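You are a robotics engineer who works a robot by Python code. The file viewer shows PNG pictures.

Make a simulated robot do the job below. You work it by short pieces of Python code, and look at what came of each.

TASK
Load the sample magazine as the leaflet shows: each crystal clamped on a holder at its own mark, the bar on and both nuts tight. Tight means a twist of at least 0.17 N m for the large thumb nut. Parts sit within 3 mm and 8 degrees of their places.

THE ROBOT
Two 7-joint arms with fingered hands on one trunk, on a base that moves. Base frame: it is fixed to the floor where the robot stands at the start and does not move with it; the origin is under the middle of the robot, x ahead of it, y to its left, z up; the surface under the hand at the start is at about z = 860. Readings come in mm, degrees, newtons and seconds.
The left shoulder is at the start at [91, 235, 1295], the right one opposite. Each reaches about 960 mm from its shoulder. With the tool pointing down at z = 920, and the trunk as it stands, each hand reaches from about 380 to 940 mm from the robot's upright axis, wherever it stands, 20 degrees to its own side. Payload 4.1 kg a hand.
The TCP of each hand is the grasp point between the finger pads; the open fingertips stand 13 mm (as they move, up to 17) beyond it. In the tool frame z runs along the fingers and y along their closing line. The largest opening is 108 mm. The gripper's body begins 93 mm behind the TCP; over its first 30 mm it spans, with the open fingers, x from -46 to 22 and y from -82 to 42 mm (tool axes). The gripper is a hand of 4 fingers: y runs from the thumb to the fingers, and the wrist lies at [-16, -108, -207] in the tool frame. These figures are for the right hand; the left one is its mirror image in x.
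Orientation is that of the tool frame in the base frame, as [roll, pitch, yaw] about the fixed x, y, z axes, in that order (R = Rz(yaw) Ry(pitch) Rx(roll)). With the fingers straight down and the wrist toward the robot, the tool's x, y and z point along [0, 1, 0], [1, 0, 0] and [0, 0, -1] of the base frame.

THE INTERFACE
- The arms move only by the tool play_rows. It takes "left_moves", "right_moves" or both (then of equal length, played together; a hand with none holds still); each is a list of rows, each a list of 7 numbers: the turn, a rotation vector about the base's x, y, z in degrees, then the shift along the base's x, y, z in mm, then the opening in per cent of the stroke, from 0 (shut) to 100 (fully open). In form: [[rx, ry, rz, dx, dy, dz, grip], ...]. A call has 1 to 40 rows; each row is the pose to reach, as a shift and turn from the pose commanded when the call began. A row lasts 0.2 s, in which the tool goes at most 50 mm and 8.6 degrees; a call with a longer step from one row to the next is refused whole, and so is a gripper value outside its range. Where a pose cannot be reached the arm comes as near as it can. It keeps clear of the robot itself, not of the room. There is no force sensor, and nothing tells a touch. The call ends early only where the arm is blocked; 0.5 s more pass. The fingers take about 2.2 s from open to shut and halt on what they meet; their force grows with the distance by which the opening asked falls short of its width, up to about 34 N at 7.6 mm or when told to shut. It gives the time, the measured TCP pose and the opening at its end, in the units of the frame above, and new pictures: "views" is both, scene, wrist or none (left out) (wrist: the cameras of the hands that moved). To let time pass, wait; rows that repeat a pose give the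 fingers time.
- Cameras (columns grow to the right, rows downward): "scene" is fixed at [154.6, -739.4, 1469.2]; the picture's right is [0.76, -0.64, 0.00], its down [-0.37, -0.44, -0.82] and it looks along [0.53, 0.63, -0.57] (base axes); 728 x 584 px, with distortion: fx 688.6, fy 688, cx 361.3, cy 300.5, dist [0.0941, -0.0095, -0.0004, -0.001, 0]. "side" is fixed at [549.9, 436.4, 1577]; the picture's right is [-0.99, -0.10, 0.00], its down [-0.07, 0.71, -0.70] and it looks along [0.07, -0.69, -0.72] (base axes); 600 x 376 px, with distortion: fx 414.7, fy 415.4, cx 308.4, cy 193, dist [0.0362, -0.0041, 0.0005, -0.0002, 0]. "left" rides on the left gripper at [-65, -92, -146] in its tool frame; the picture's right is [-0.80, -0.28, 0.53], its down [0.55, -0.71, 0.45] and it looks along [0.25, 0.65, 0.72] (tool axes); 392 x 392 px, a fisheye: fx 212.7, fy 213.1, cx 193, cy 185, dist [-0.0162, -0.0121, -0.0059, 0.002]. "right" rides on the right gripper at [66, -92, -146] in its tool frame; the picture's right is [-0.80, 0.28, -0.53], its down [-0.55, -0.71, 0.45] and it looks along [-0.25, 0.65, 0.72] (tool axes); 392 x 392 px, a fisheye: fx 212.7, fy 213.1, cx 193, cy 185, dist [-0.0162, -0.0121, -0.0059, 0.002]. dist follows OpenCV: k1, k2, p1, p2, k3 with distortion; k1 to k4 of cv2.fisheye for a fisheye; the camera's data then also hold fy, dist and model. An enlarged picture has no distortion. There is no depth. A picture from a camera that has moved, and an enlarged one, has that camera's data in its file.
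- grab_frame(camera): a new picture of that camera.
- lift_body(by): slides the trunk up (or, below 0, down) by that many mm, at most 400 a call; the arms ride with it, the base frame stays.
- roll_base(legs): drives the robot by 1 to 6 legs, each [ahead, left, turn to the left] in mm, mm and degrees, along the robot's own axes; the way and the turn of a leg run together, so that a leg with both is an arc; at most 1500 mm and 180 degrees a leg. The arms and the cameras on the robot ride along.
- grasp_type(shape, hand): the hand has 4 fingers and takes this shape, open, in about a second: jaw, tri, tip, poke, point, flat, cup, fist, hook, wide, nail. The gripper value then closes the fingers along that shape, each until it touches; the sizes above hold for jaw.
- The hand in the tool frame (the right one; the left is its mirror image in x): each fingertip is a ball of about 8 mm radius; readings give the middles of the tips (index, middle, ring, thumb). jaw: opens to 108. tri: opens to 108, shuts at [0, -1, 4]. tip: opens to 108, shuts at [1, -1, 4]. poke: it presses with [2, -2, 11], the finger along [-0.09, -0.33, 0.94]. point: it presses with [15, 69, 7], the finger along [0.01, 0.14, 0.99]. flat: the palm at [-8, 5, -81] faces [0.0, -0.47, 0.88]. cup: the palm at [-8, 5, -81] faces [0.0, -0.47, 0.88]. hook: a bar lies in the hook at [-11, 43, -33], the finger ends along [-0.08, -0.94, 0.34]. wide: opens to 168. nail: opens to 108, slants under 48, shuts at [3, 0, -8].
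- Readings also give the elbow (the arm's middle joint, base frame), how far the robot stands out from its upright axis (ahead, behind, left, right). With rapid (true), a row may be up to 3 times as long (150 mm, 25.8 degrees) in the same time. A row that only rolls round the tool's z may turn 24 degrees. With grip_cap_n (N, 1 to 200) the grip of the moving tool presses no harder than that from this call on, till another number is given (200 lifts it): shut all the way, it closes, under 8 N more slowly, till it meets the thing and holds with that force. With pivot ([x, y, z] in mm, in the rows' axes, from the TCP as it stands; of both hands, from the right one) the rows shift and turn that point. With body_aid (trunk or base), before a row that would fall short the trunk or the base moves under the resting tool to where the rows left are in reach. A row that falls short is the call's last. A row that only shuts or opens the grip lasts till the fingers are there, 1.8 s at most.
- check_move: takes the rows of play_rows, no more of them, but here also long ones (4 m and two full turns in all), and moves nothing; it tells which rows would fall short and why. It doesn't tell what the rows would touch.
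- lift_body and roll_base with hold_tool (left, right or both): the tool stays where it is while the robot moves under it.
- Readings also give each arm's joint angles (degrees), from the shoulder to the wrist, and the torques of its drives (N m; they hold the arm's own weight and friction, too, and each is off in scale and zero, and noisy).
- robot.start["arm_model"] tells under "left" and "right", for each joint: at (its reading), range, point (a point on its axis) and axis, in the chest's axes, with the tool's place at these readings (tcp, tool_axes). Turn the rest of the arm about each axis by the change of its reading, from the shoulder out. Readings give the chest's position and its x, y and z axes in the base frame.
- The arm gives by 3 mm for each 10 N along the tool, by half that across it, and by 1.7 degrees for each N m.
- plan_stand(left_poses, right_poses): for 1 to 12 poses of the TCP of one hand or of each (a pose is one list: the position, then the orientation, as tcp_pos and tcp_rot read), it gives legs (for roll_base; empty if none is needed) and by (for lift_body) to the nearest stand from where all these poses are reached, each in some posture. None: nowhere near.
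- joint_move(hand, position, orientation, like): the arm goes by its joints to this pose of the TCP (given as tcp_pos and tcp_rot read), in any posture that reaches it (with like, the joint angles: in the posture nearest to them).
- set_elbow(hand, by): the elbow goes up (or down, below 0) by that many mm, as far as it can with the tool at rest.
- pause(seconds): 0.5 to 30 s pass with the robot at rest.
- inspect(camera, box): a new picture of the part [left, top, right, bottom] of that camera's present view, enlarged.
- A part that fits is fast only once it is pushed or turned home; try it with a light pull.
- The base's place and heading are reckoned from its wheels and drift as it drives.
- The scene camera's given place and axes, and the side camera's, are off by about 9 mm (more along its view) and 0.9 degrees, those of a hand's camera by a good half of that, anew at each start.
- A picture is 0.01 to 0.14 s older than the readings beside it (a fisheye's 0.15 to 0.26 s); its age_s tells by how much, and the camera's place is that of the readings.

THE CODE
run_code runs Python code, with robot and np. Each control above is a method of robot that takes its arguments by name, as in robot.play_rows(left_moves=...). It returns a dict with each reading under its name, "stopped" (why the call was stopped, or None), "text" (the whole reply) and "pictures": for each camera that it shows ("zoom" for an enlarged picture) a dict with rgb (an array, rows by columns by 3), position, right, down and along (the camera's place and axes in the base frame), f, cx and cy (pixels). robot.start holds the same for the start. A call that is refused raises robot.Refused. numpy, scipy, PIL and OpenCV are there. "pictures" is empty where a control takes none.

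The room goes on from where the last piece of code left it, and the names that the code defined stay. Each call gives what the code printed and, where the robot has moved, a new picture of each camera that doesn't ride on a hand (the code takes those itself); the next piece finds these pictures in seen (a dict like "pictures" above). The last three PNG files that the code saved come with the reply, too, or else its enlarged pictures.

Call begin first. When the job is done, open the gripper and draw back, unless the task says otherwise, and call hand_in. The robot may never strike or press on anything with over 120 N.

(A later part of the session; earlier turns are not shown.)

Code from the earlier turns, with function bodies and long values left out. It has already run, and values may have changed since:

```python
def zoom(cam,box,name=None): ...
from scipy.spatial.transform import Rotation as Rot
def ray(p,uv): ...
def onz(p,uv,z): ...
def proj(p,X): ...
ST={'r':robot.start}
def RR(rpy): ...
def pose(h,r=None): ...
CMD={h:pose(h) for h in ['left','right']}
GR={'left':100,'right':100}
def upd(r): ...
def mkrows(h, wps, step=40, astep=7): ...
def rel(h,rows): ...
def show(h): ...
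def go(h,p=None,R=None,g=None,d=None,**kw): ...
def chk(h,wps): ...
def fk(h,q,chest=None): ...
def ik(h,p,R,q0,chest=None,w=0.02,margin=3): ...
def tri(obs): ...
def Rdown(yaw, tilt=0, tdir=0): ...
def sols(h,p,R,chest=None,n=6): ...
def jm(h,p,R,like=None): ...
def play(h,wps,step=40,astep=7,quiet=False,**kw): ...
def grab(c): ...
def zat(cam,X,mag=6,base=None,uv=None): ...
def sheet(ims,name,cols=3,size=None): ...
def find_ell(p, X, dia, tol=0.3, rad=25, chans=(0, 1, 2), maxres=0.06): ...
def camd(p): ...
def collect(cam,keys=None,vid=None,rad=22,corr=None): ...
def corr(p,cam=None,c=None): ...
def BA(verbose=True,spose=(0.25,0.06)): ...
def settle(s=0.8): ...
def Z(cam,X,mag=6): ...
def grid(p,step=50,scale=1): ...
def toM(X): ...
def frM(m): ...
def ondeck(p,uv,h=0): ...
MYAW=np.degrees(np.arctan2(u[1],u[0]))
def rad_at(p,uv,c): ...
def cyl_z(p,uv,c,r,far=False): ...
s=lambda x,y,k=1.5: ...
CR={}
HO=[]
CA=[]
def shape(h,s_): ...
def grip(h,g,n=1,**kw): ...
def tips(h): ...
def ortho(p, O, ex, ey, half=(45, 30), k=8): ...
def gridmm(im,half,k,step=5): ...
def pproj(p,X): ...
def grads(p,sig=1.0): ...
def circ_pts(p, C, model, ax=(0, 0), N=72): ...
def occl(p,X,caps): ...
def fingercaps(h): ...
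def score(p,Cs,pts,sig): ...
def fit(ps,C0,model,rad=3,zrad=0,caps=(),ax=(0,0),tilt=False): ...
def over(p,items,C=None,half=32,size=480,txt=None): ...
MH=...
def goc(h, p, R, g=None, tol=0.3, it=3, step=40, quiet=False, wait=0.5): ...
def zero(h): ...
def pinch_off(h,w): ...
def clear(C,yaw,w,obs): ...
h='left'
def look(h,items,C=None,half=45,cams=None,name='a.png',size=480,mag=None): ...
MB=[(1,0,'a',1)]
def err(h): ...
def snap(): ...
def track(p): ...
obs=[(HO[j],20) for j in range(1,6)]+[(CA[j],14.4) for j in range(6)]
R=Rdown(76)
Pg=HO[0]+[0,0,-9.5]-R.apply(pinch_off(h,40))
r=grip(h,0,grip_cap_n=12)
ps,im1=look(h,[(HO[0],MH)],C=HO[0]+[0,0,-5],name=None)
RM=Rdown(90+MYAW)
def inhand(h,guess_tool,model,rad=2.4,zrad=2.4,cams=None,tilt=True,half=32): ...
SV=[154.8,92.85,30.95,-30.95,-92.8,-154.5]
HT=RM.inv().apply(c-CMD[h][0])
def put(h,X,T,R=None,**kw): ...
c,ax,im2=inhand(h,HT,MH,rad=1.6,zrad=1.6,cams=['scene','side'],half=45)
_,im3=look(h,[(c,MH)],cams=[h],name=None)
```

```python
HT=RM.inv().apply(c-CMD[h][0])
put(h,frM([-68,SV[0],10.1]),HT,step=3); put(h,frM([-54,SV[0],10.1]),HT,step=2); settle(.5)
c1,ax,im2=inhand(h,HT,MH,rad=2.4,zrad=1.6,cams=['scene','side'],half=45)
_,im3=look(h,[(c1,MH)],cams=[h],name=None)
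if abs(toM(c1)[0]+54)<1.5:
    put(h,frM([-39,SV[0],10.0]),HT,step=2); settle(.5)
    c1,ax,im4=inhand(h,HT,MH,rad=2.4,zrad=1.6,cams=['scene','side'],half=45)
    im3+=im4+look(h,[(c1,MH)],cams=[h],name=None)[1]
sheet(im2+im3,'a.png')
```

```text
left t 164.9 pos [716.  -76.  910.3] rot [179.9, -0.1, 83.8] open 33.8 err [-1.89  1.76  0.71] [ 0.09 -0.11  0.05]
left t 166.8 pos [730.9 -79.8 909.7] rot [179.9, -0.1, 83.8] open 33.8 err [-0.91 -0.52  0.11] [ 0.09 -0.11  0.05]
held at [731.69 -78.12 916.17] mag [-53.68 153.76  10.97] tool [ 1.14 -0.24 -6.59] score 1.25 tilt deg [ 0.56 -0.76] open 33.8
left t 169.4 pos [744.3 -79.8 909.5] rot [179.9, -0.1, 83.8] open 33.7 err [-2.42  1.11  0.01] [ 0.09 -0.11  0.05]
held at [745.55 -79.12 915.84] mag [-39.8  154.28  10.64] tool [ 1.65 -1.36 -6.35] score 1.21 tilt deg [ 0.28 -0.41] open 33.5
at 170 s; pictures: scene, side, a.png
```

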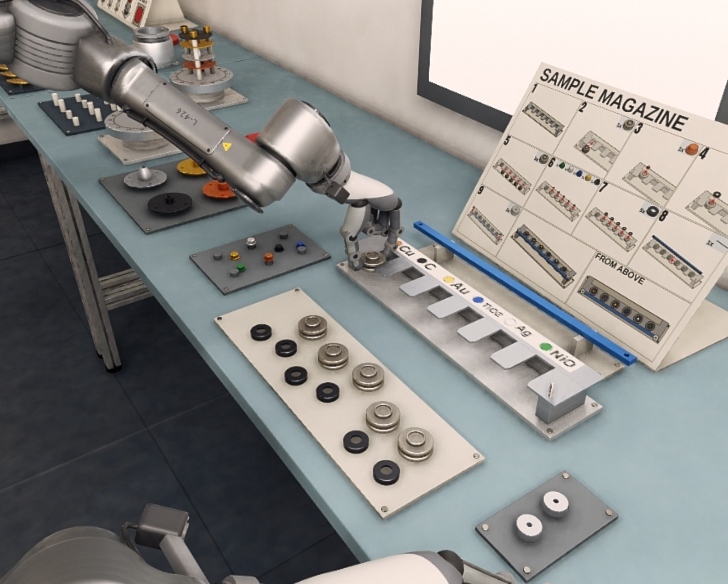

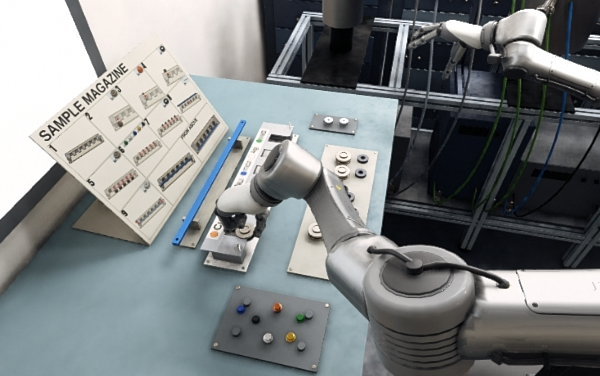

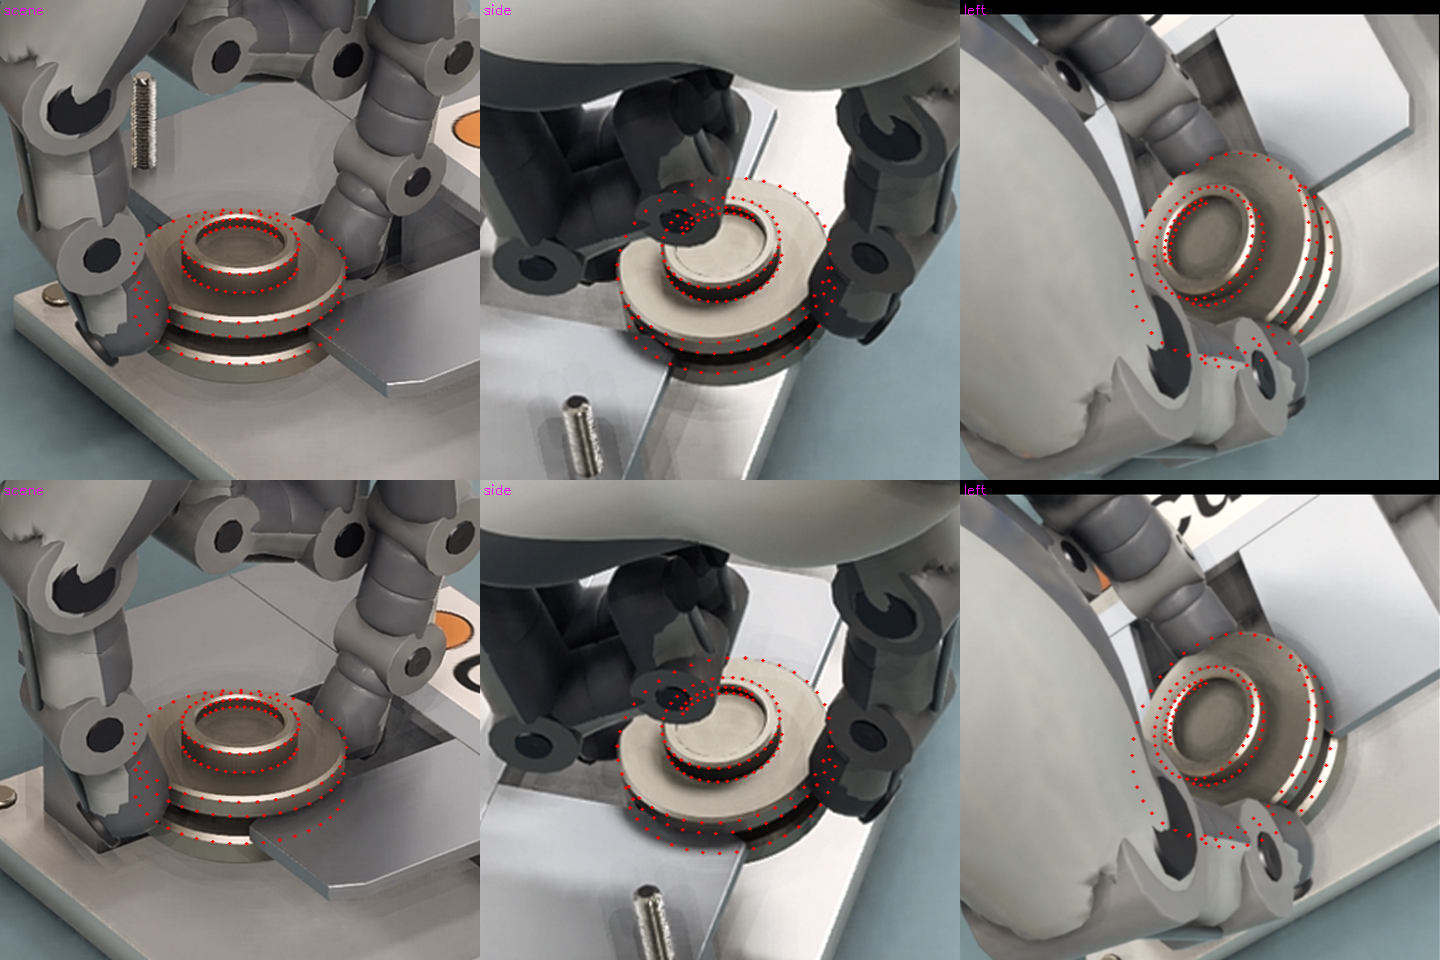

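```python
def THUMB(h): return np.array([2.5 if h=='left' else -2.5,-30.5,2.8])
def arc(h,T,R1,X1=None,g=None,astep=4,step=40):
    # move tool point T straight to X1 while turning to R1
    P,R0=CMD[h]; X0=P+R0.apply(T); X1=X0 if X1 is None else np.array(X1,float); dv=(R1*R0.inv()).as_rotvec()
    nn=max(1,int(np.ceil(np.degrees(np.linalg.norm(dv))/astep)),int(np.ceil(np.linalg.norm(X1-X0)/step)))
    w=[]
    for i in range(1,nn+1):
        Ri=Rot.from_rotvec(dv*i/nn)*R0; w.append((X0+(X1-X0)*i/nn-Ri.apply(T),Ri,GR[h] if g is None else g))
    return play(h,w,step=50,astep=8.5,quiet=True)
go(h,d=[0,0,-1],quiet=True); grip(h,40,n=2); print(ST['r']['left_opening'],toM(tips(h)[[0,3]]))
RT=Rdown(90+MYAW,20,MYAW+180)
arc(h,THUMB(h),RT,frM([-71,SV[0],1.8])); settle(.5)
print(toM(tips(h)[[0,3]]))
def meas(X,model,cams=('scene','side'),h=None,rad=2.4,zrad=0,half=45,tilt=False):
    ps=[Z(c,X,6 if c in('scene','side') else 4) for c in cams]
    out=fit(ps,X,model,rad=rad,zrad=zrad,caps=fingercaps(h) if h else (),tilt=tilt); c=out[0]; ax=out[2] if tilt else np.zeros(2)
    print('seen at',c,'mag',toM(c),'score %.2f'%out[1],('tilt',np.degrees(ax)) if tilt else '')
    return c,[over(p,[(c,model,ax)],half=half,txt=p['cam']) for p in ps]
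c1,im1=meas(frM([-39.5,SV[0],9.5]),MH,h=h,zrad=1.2)
arc(h,THUMB(h),RT,frM([-42,SV[0],1.8]),step=2); settle(.5)
c1,im2=meas(frM([-16,SV[0],9.5]),MH,h=h,rad=3.2,zrad=1.2); print(toM(tips(h)[[0,3]]))
sheet(im1+im2,'a.png',cols=2)
```

```text
41.2 [[ -8.36 153.05  -0.79]
 [-68.17 154.6    1.7 ]]
[[-14.83 153.7   20.7 ]
 [-71.92 155.16   2.68]]
seen at [745.85 -78.96 915.44] mag [-39.51 154.47  10.24] score 1.13 
seen at [770.54 -81.7  915.4 ] mag [-14.67 154.43  10.2 ] score 1.15 
[[ 13.89 154.13  20.  ]
 [-43.2  155.59   1.98]]
at 178 s; pictures: scene, side, a.png
```

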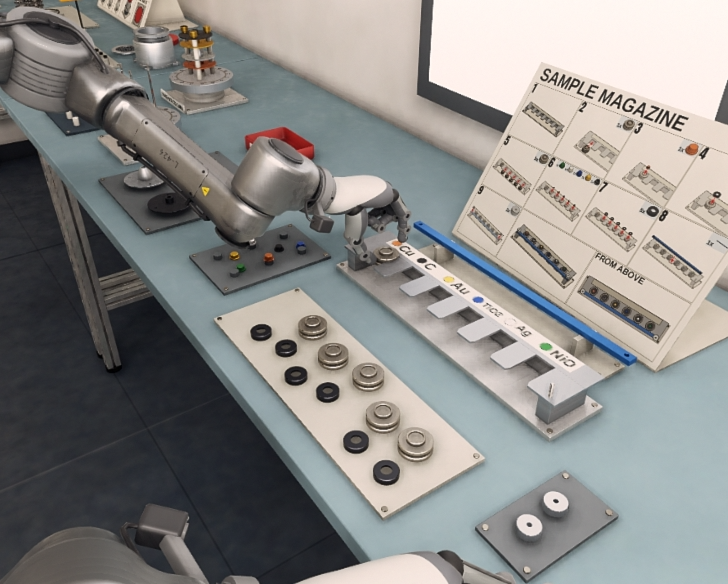

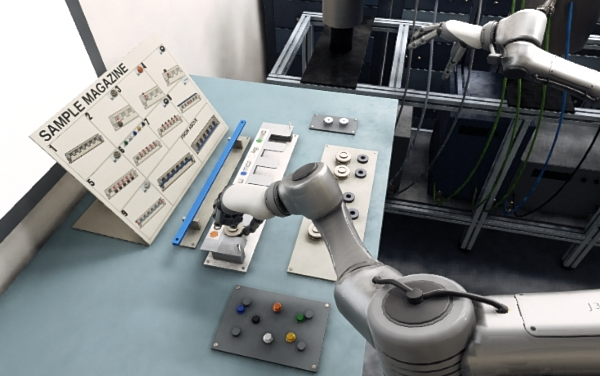

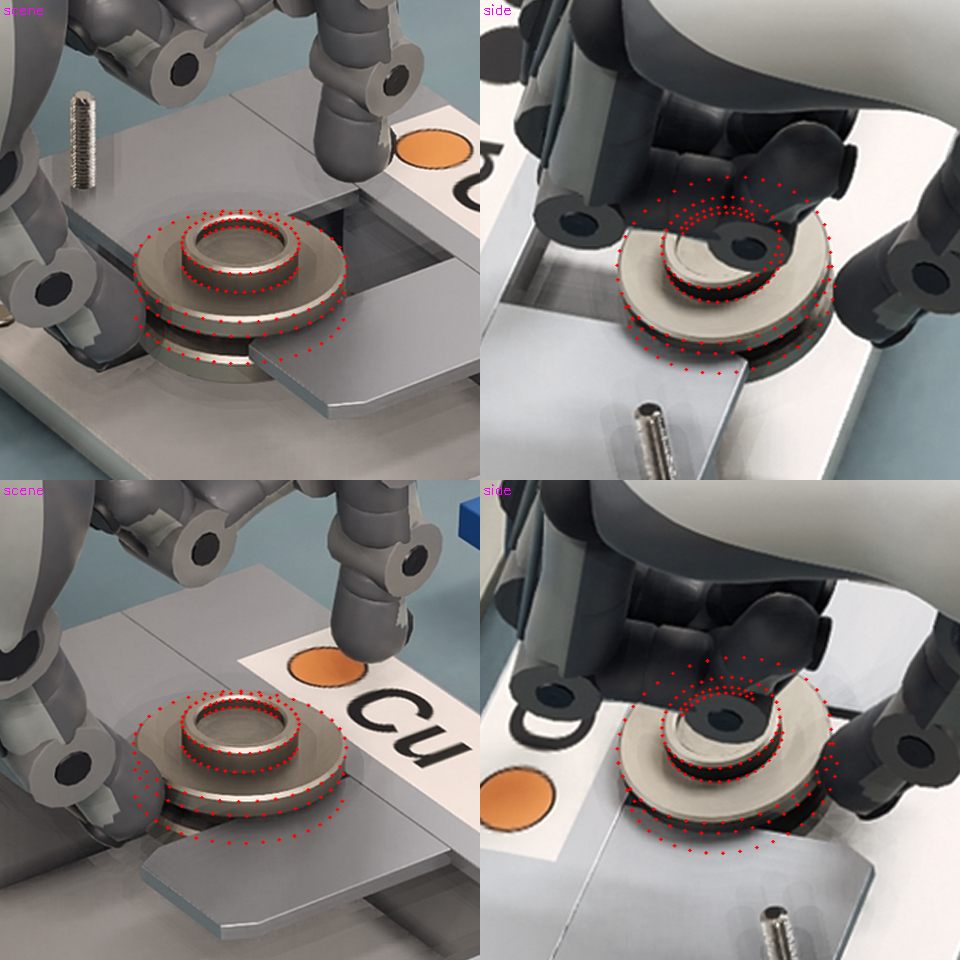

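```python
MHS=MH[:-1]
arc(h,THUMB(h),RT,frM([-39.5,SV[0],1.8]),step=1.3); settle(.5)
c1,im2=meas(frM([-14,SV[0],10.2]),MHS,h=h,rad=2.4,zrad=.8); print(toM(tips(h)[[0,3]]))
arc(h,THUMB(h),RT,frM([-50,SV[0],1.8]),step=4); go(h,d=[0,0,50],step=15)
go(h,[650,70,1000],Rdown(84),g=27); settle(.5)
c1,im3=meas(frM([-14,SV[0],10.2]),MHS,rad=2.4,zrad=.8)
HS={0:c1}
sheet(im2+im3,'a.png',cols=2)
```

```text
seen at [770.51 -81.69 915.38] mag [-14.7  154.44  10.18] score 1.18 
[[ 15.14 151.95  20.14]
 [-42.8  154.91   0.97]]
left t 181.7 pos [761.5 -82.4 970.1] rot [159.9, 0.1, 84.0] open 42.5 err [-1.23  0.59  0.04] [-0.11 -0.09  0.25]
left t 183.2 pos [648.   68.5 998.9] rot [179.6, 0.1, 83.9] open 31.6 err [-2.  -1.5 -1.1] [-0.14 -0.39 -0.1 ]
seen at [770.47 -81.68 915.37] mag [-14.74 154.44  10.17] score 1.41
at 184 s; pictures: scene, side, a.png
```

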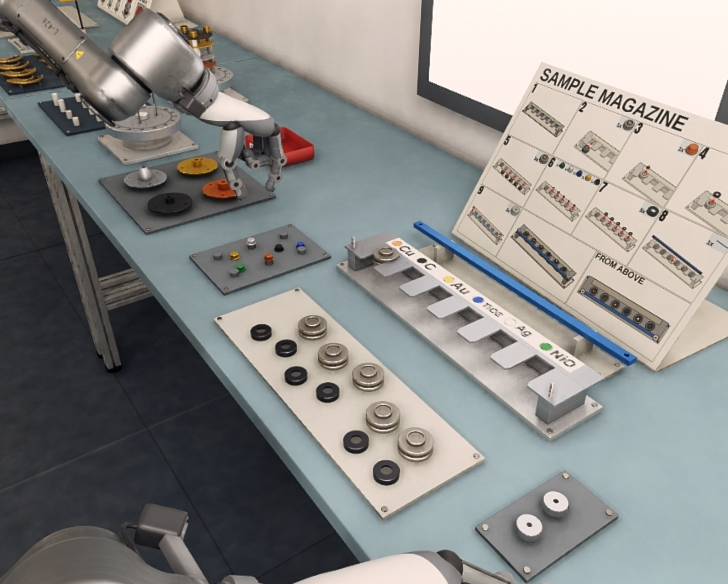

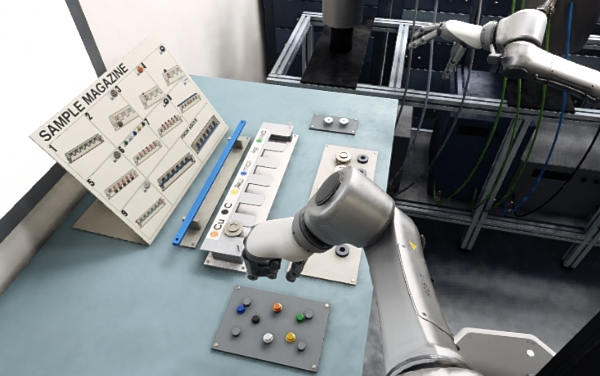

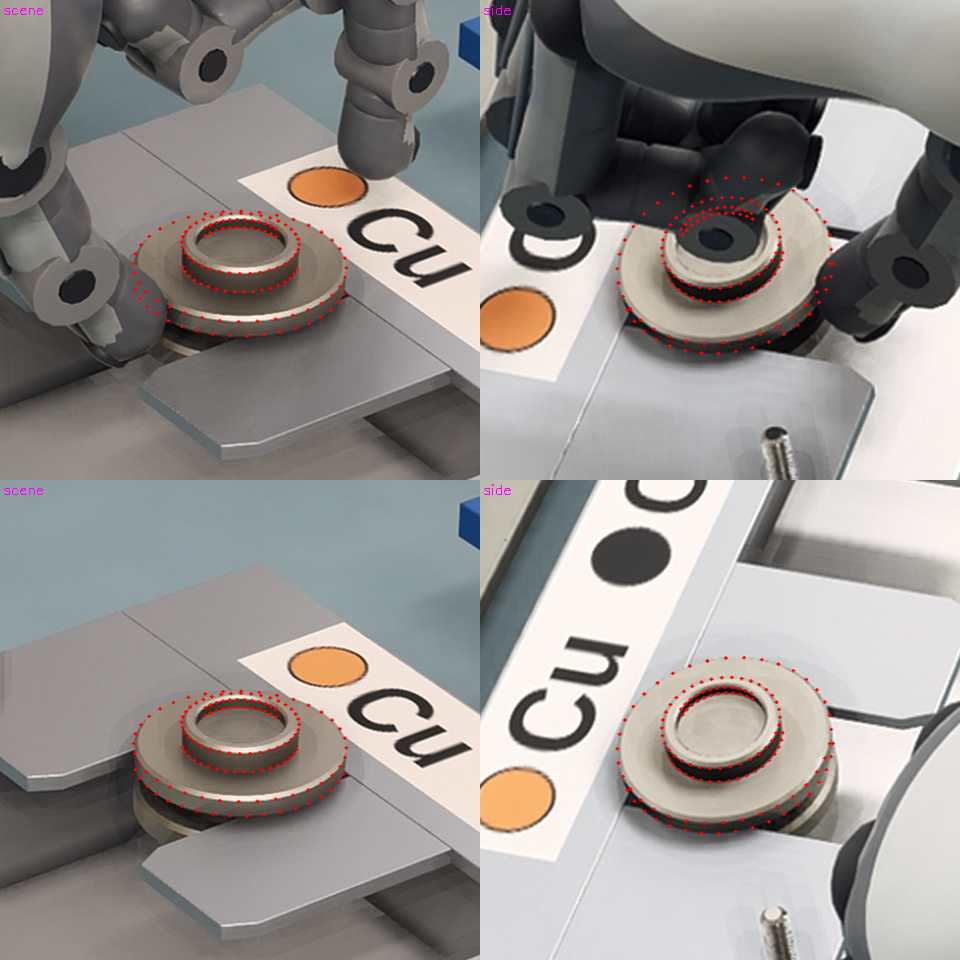

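```python
MX=[(6,-0.45,'f',1),(5.6,0,'n',.6),(6,-5.3,'n',.4),(7.9,-5.7,'n',.7),(8,-7.3,'n',1),(8,-5.7,'f',.4)]
ims=[]
for k in ['Cu','C','Au','Ti','Ag','NiO']:
    print(k,CR[k],end=' '); c,im=meas(CR[k],MX,rad=2,zrad=.8,half=14); CR[k]=c
    ims+=im
sheet(ims,'b.png',cols=4,size=360)
R=Rdown(84); Pg=CR['Cu']+[0,0,0.3]-R.apply(pinch_off(h,12))
go(h,Pg+[0,0,30],R,g=22,step=25); go(h,Pg+[0,0,6],step=6); go(h,Pg,step=2); settle(.5)
ps,_=look(h,[(CR['Cu'],MX)]+[(t,MB) for t in tips(h)[[0,3]]],half=32); print(tips(h)[[0,3]])
```

```text
Cu [655.84  66.83 883.52] seen at [655.85  66.82 883.47] mag [-144.84  289.59  -21.73] score 1.22 
C [691.98  91.   875.75] seen at [691.93  91.05 875.48] mag [-111.61  317.6   -29.72] score 1.34 
Au [624.07 117.07 875.75] seen at [624.03 117.31 875.27] mag [-181.97  336.32  -29.93] score 1.42 
Ti [723.64  74.23 875.6 ] seen at [723.81  74.54 875.41] mag [-78.12 304.66 -29.79] score 1.02 
Ag [662.3  126.1  883.56] seen at [662.36 126.21 883.62] mag [-144.83  349.34  -21.58] score 1.38 
NiO [611.81  80.   875.52] seen at [611.87  80.22 875.43] mag [-190.02  298.12  -29.77] score 1.02 
left t 184.9 pos [655.1  68.3 917.4] rot [179.7, 0.0, 83.9] open 21.2 err [-0.83  0.69  0.83] [-0.03 -0.3  -0.1 ]
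left t 186.2 pos [654.7  70.  891.5] rot [179.8, 0.0, 83.9] open 20.9 err [-1.23  2.39 -1.07] [-0.02 -0.2  -0.1 ]
left t 187.1 pos [654.9  68.2 887.1] rot [179.8, 0.1, 83.9] open 20.9 err [-1.03  0.59  0.53] [-0.12 -0.19 -0.1 ]
[[674.6   65.99 882.2 ]
 [635.71  71.05 883.4 ]]
at 188 s; pictures: scene, side, b.png, a.png
```

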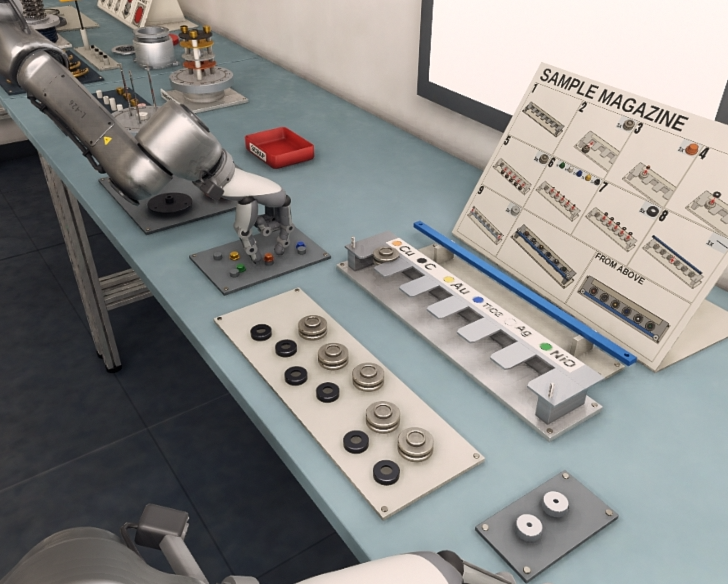

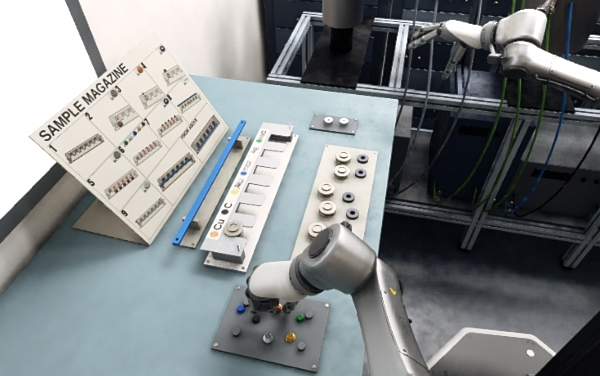

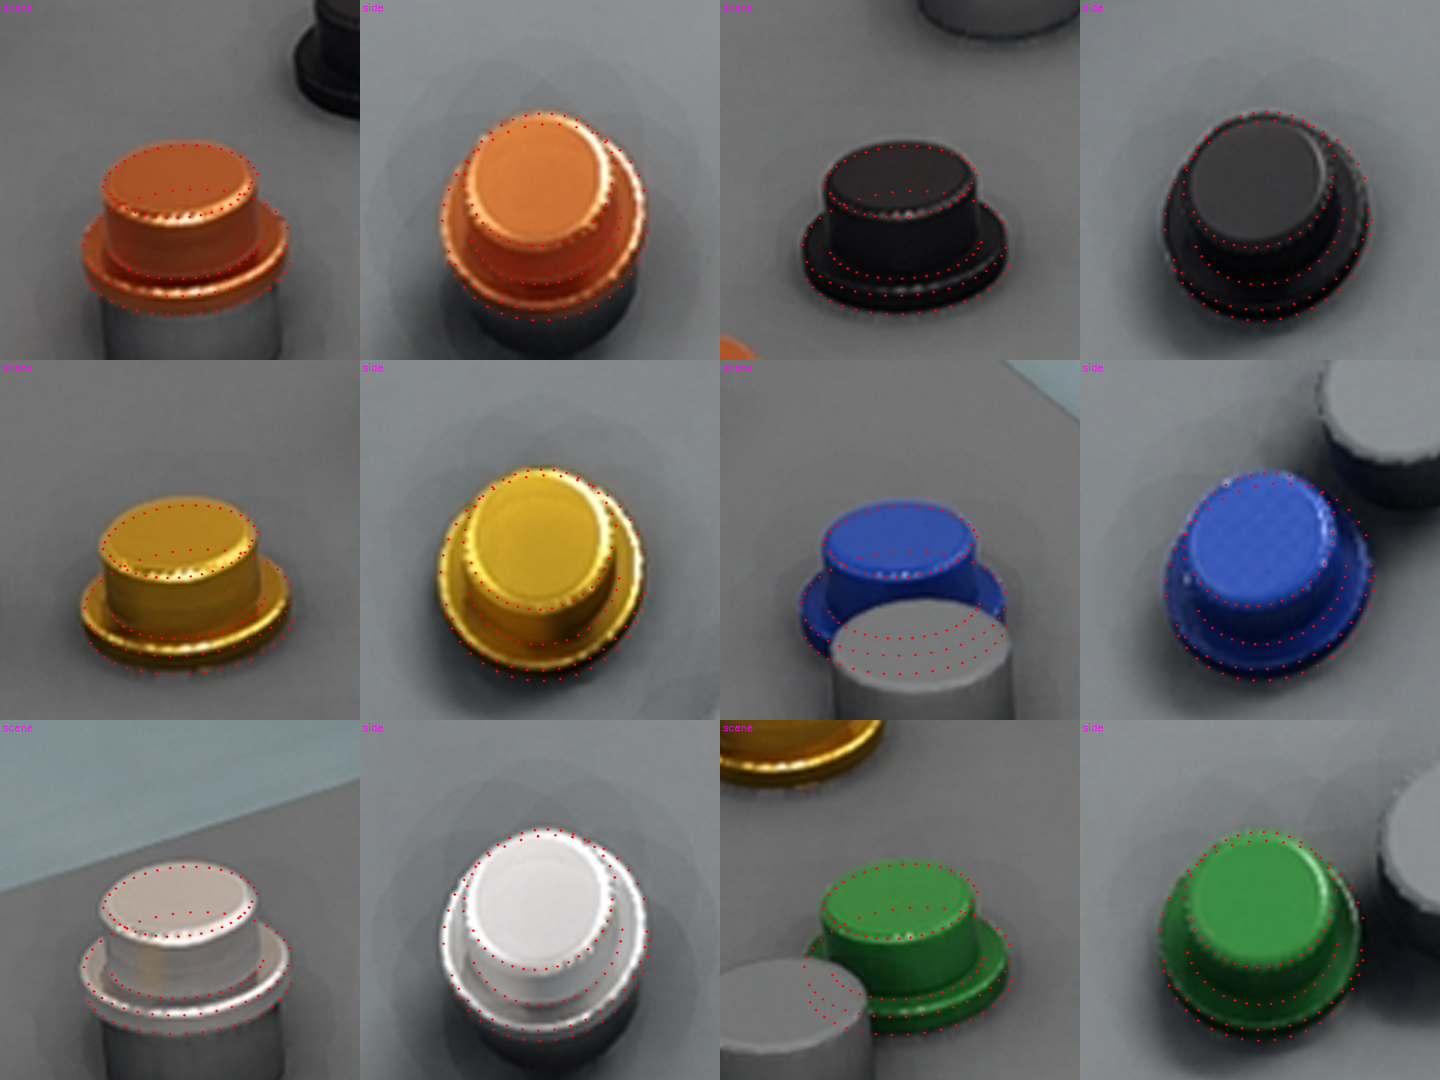

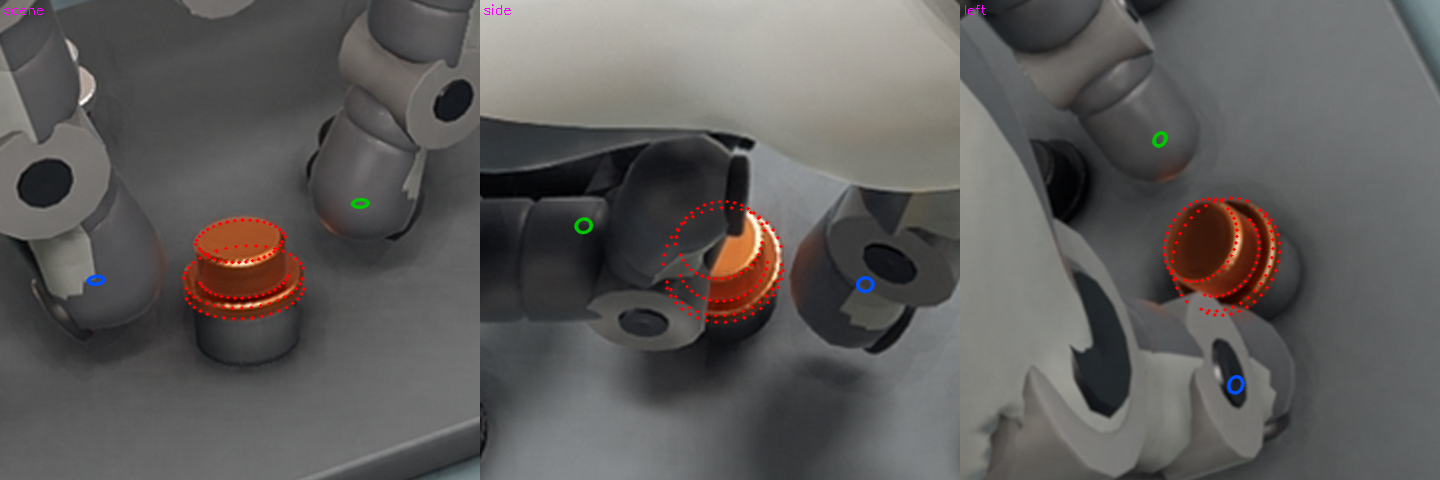

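```python
MX=[(6,-0.2,'f',1),(5.6,0.15,'n',.6),(6,-5.3,'n',.4),(7.9,-5.7,'n',.7),(8,-7.1,'n',1)]
r=grip(h,0,grip_cap_n=5); r=settle(.8); print(r['left_opening'],r['left_fingertips'])
ps,im1=look(h,[(CR['Cu'],MX)],half=25,name=None)
go(h,d=[0,0,8],step=4); go(h,d=[0,0,30],step=8); settle(.5)
c,ax,im2=inhand(h,[-.8,0,3.1],MX,half=25,cams=['scene','left'],zrad=0,tilt=False)
im2+=look(h,[(c,MX)],half=25,name=None,cams=['side'])[1]
sheet(im1+im2,'a.png')
```

```text
5.1 [[-0.8, 9.7, 5.6], [9.0, -2.8, -60.3], [27.0, -6.2, -69.0], [-0.4, -11.7, 3.1]]
left t 190.6 pos [652.6  68.5 894.9] rot [179.7, 0.1, 83.9] open 2.9 err [-3.33  0.89  0.33] [-0.13 -0.29 -0.1 ]
left t 191.9 pos [655.2  67.9 925.5] rot [179.7, 0.1, 83.9] open 0.2 err [-0.73  0.29  0.93] [-0.13 -0.29 -0.1 ]
held at [653.26  68.57 921.47] mag [-147.61  291.04   16.27] tool [ 0.67 -2.76  3.1 ] score 0.26 tilt deg [0. 0.] open 0.2
at 192 s; pictures: scene, side, a.png
```

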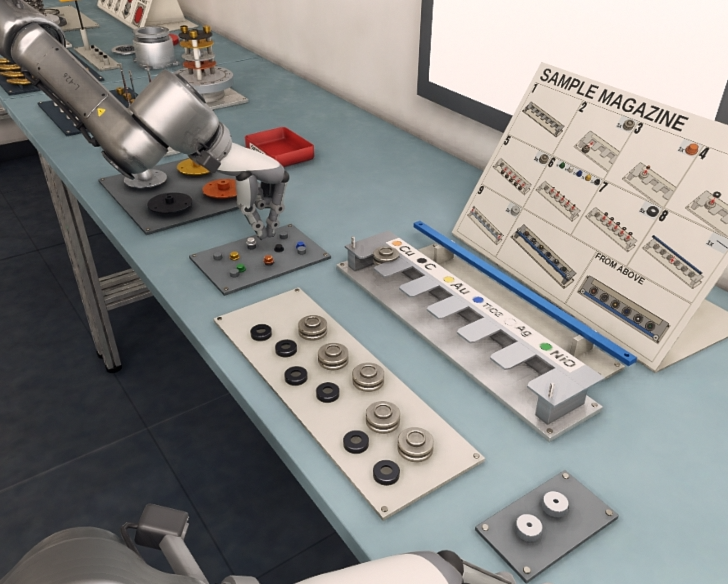

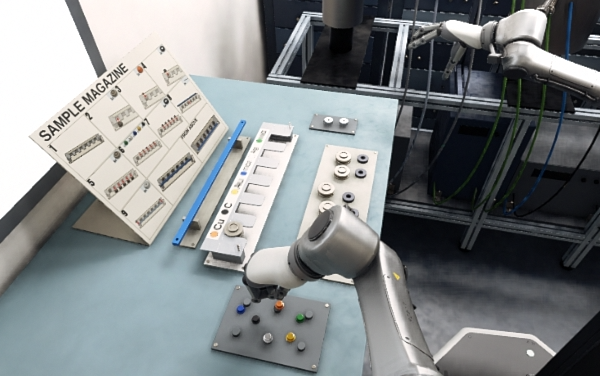

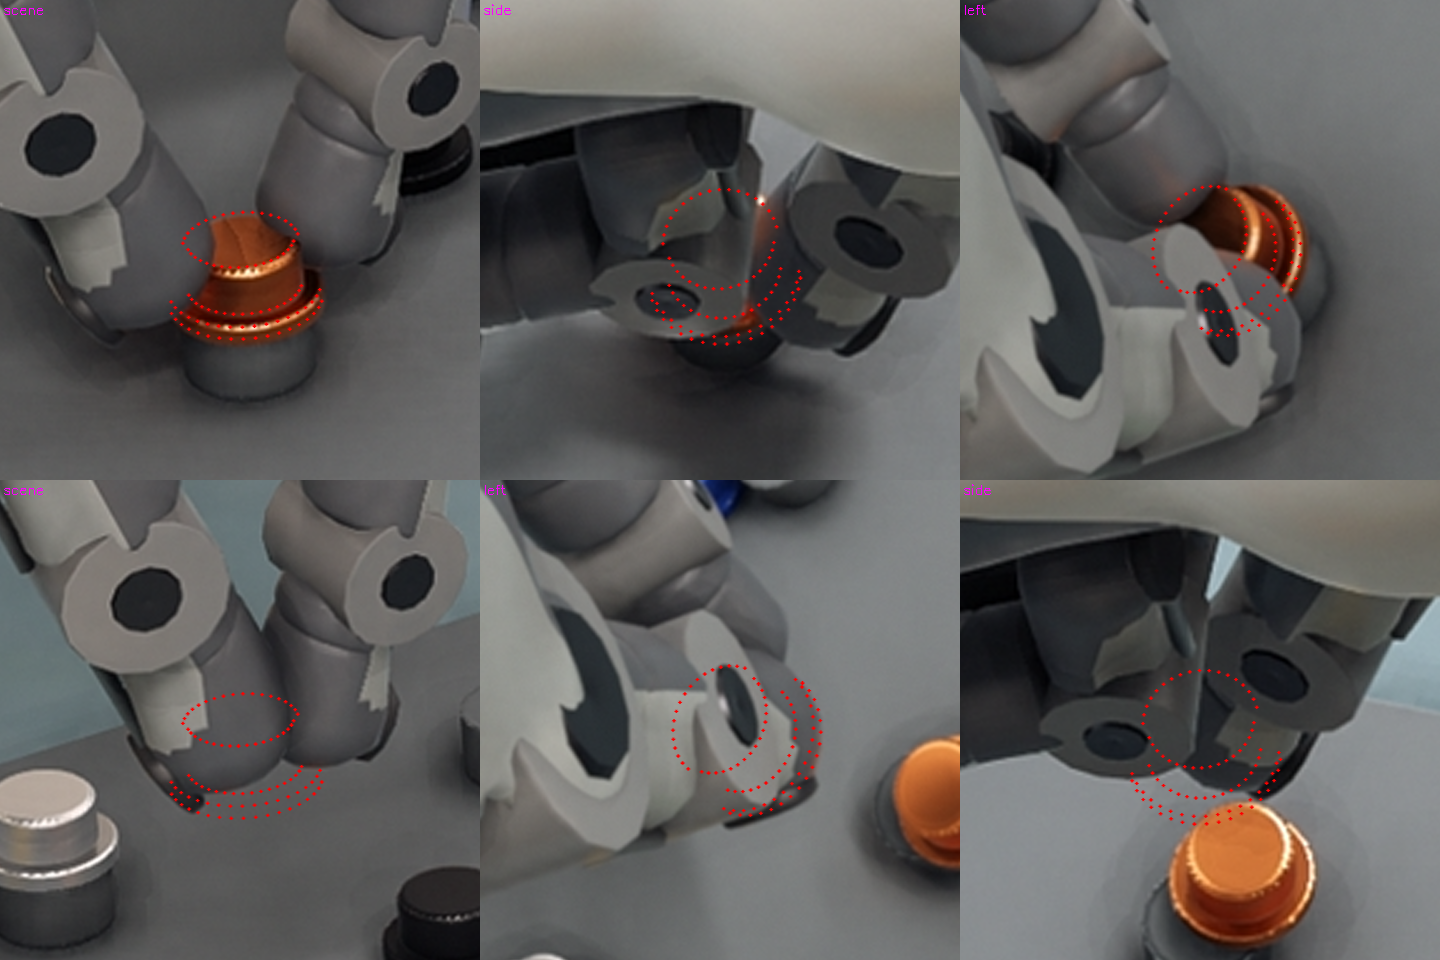

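```python
print(ST['r']['left_fingertips'])
go(h,[650,40,1000],g=22); settle(.5)
c,im=meas(CR['Cu'],MX,rad=5,zrad=.8,half=18,tilt=True); CR['Cu']=c
sheet(im,'a.png')
```

```text
[[-3.4, 4.7, 4.9], [8.9, -3.0, -61.9], [26.3, -5.7, -68.1], [-1.1, -6.7, 2.8]]
left t 193.6 pos [ 653.    40.1 1001.2] rot [179.7, 0.1, 83.9] open 25.5 err [3.  0.1 1.2] [-0.13 -0.29 -0.1 ]
seen at [652.34  62.24 883.34] mag [-147.83  284.65  -21.86] score 1.28 ('tilt', array([ 0.37, -0.42]))
at 194 s; pictures: scene, side, a.png
```

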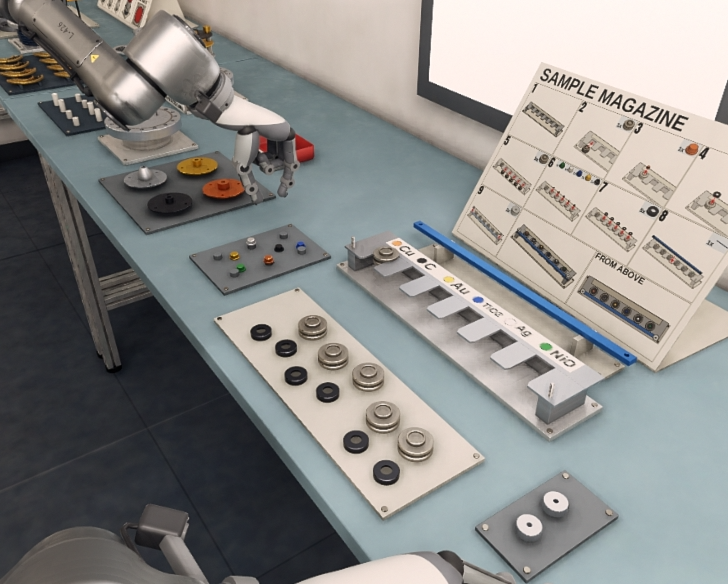

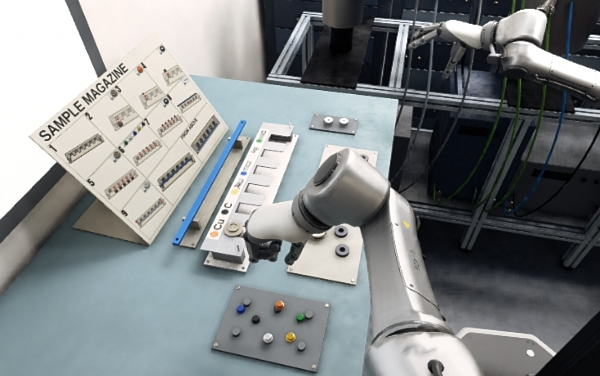

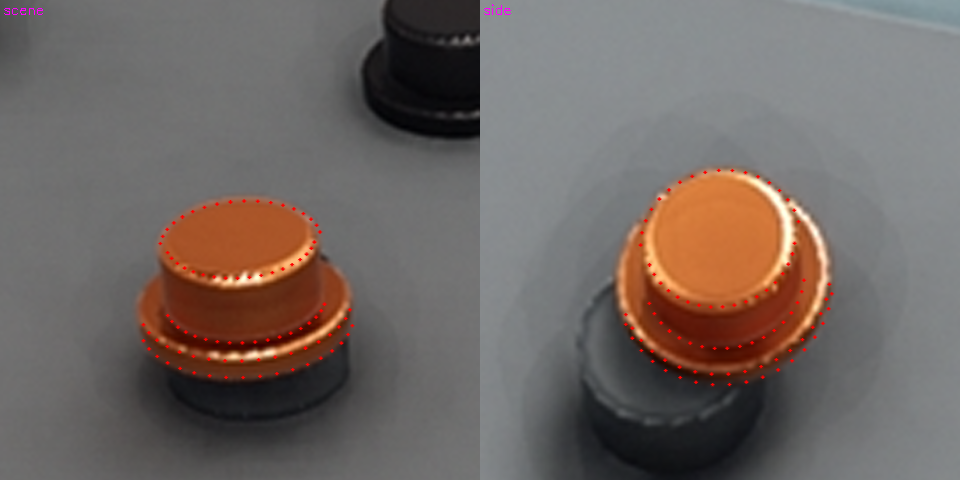

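```python
R=Rdown(60); PG=CR['pegC'].copy(); PG[2]=875.6
Pg=PG-R.apply(pinch_off(h,12))
go(h,Pg+[0,0,40],R,g=24,step=25,quiet=True); go(h,Pg+[0,0,8],step=6,quiet=True)
ims=[]
MP=[(7,-.3,'a',1),(7,-7.6,'n',1)]
for dz in [3,2,1,0,-1,-2]:
    go(h,Pg+[0,0,dz+4],step=2,quiet=True); go(h,Pg+[0,0,dz],step=2,quiet=True); r0=settle(.5); t0_=tips(h)[[0,3]]
    if dz in(1,-1,-2): ims+=look(h,[(PG,MP)],half=28,name=None,cams=['scene'])[1]
    r=grip(h,0,grip_cap_n=3); r=settle(.6); t1=tips(h)[[0,3]]
    print(dz,'err',err(h),'open z',t0_[:,2]-PG[2],'shut: open',r['left_opening'],r['left_fingertips'][0],r['left_fingertips'][3])
    if dz in(1,-1,-2): ims+=look(h,[(PG,MP)],half=28,name=None,cams=['scene',h])[1]
    grip(h,24)
go(h,Pg+[0,0,20],step=5)
sheet(ims,'a.png')
```

```text
3 err [-1.45  0.42  3.2 ] open z [1.57 2.62] shut: open 2.8 [-1.8, 8.3, 4.3] [-1.4, -7.6, 2.8]
2 err [-2.15  1.42  1.4 ] open z [-0.12  1.42] shut: open 6.8 [-0.9, 10.4, 5.6] [-0.9, -11.4, 2.7]
1 err [-2.35  0.72  2.6 ] open z [1.58 1.62] shut: open 6.9 [-1.0, 12.3, 4.7] [-0.6, -11.0, 3.3]
0 err [-1.15  0.22  1.5 ] open z [-1.1  -0.72] shut: open 6.9 [-0.5, 11.8, 3.7] [0.2, -13.1, 3.4]
-1 err [-1.55 -1.38  2.  ] open z [-1.27 -0.04] shut: open 11.1 [-0.5, 11.6, 4.4] [-0.4, -14.9, 3.3]
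-2 err [ 0.25 -0.78  4.5 ] open z [0.71 1.48] shut: open 9.2 [-0.9, 11.8, 5.6] [-0.6, -14.4, 3.7]
left t 232.0 pos [721.  121.2 898.8] rot [179.8, 0.0, 60.3] open 26.1 err [-1.05  0.92  0.4 ] [-0.1  -0.17  0.3 ]
at 232 s; pictures: scene, side, a.png
```

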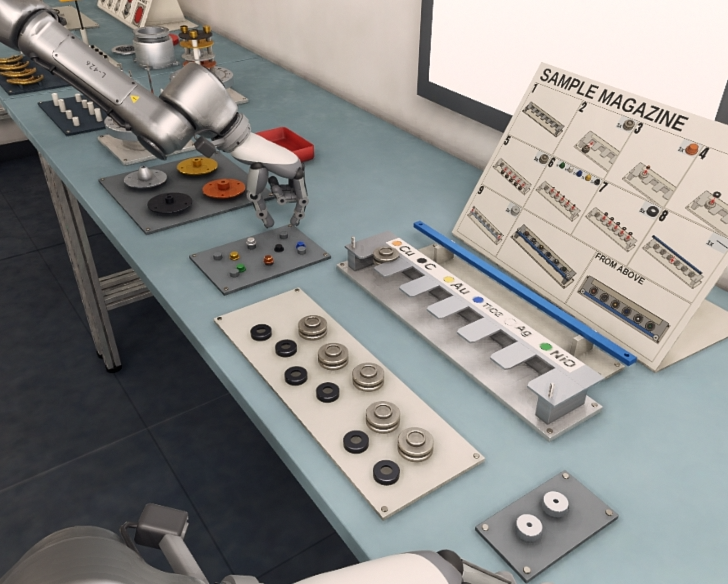

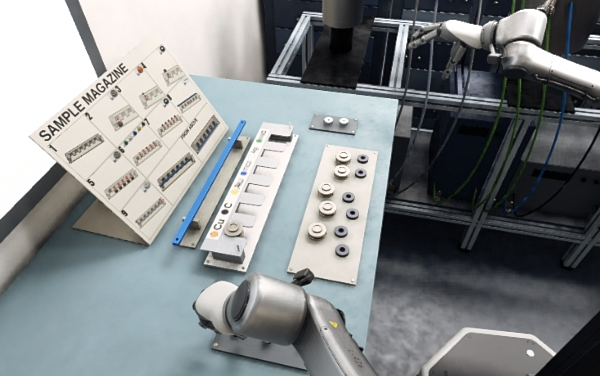

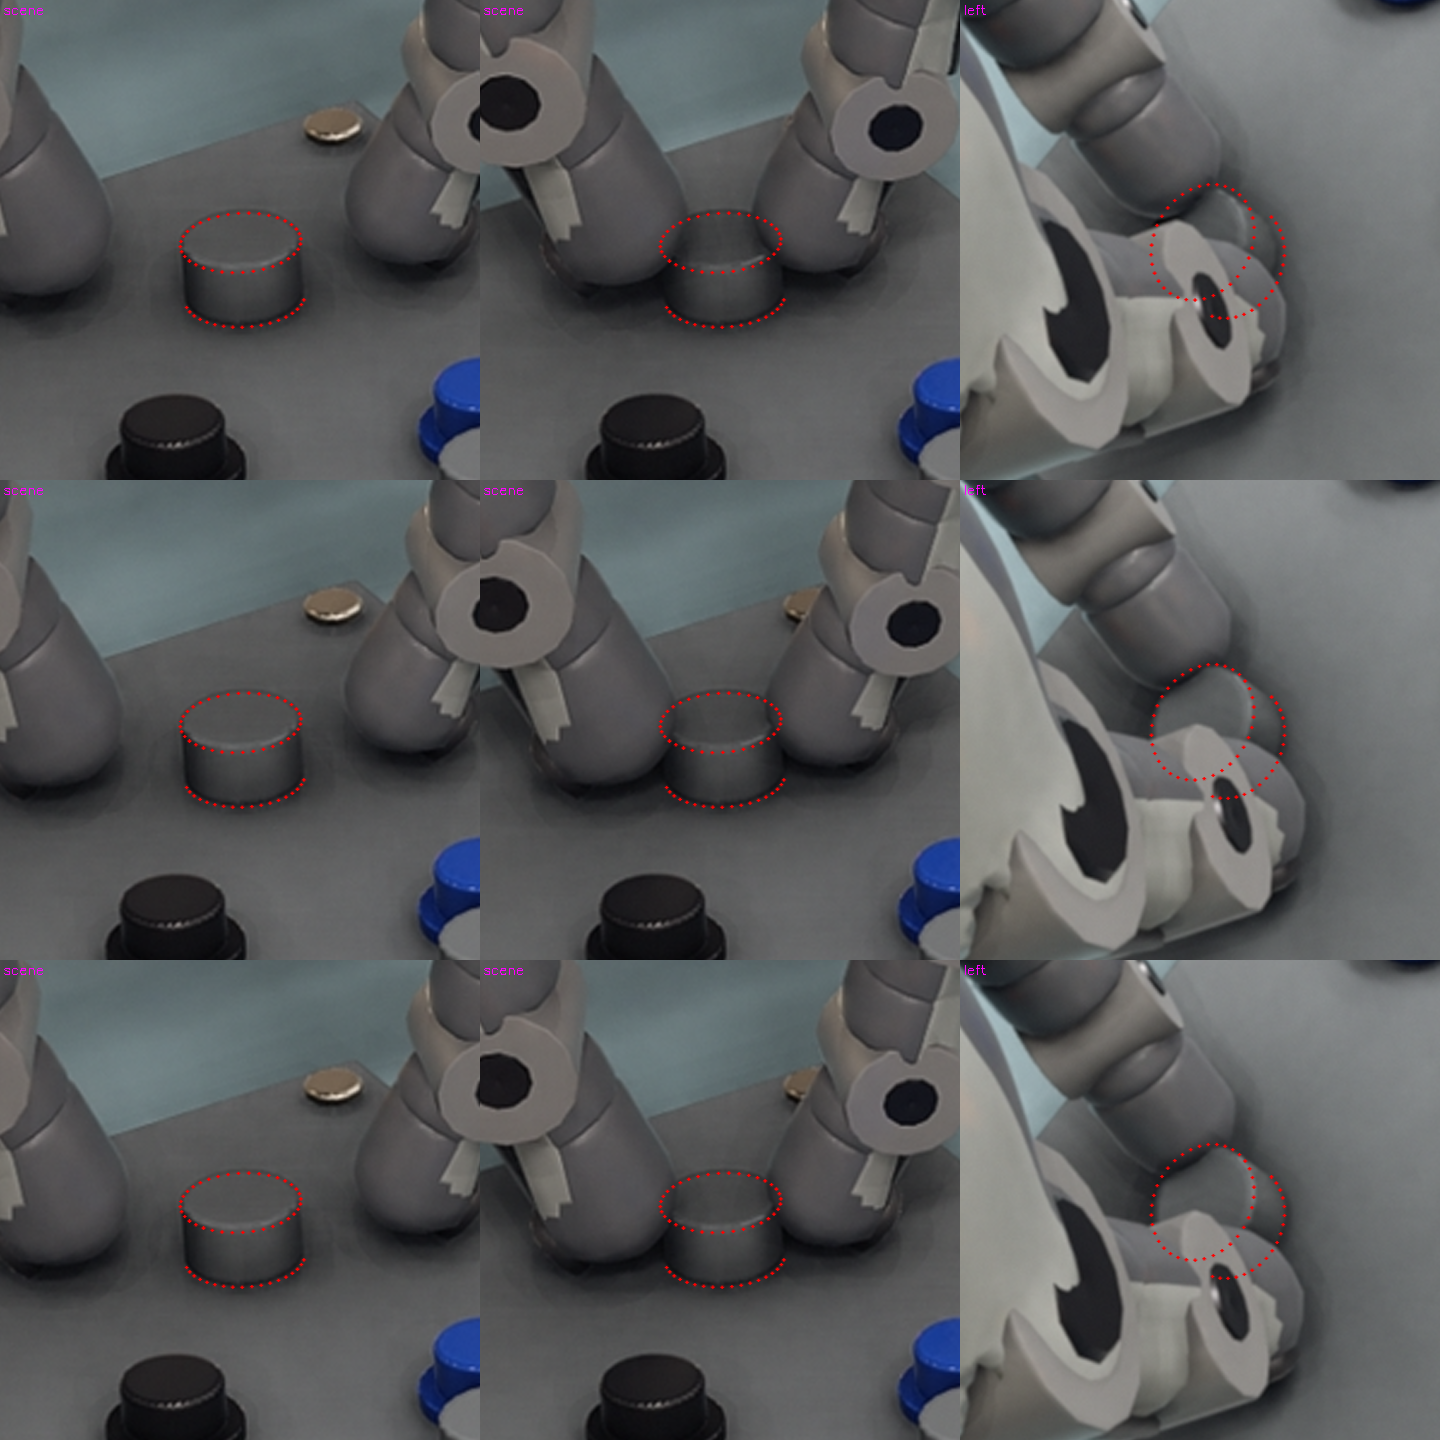

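```python
go(h,Pg+[0,0,40],step=10,quiet=True); shape(h,'nail'); grip(h,25); settle(.5)
def nail_off(h,w):
    x=np.interp(w,[12,20,29,40],[-2.0,-1.3,-0.6,0.1]); return np.array([x if h=='left' else -x,0,-0.5])
PL=867.7
Pg=np.r_[PG[:2],PL]-R.apply(nail_off(h,14))
go(h,Pg+[0,0,10],step=6,quiet=True); ims=[]
for dz in [2,0,-1.5]:
    go(h,Pg+[0,0,dz+4],step=2,quiet=True); go(h,Pg+[0,0,dz],step=2,quiet=True); r0=settle(.5); t0_=tips(h)[[0,3]]; e0=err(h)
    ims+=look(h,[(PG,MP)],half=28,name=None,cams=['scene'])[1]
    r=grip(h,0,grip_cap_n=3); r=settle(.6); t1=tips(h)[[0,3]]
    print(dz,'err',e0,err(h),'open z',t0_[:,2]-PG[2],'shut: open',r['left_opening'],r['left_fingertips'][0],r['left_fingertips'][3])
    ims+=look(h,[(PG,MP)],half=28,name=None,cams=['scene',h])[1]
    grip(h,25)
go(h,Pg+[0,0,30],step=5)
sheet(ims,'a.png')
```

```text
2 err [-1.66  1.74 -1.3 ] [0.34 0.34 1.7 ] open z [-0.02  1.33] shut: open 7.1 [-2.7, 10.8, -6.9] [-0.6, -13.0, -8.6]
0 err [-1.66 -0.26 -0.4 ] [-1.56 -0.26  0.1 ] open z [-0.22  0.02] shut: open 8.1 [-2.3, 13.0, -6.5] [-0.7, -11.7, -9.3]
-1.5 err [-1.66  0.84  1.9 ] [-2.06  0.54  0.7 ] open z [0.24 0.85] shut: open 10.0 [-2.2, 13.2, -8.2] [-1.7, -13.3, -8.5]
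left t 256.5 pos [721.3 123.5 897.5] rot [179.9, 0.1, 60.1] open 26.9 err [-1.26  2.34  0.3 ] [-0.14 -0.04  0.1 ]
at 257 s; pictures: scene, side, a.png
```

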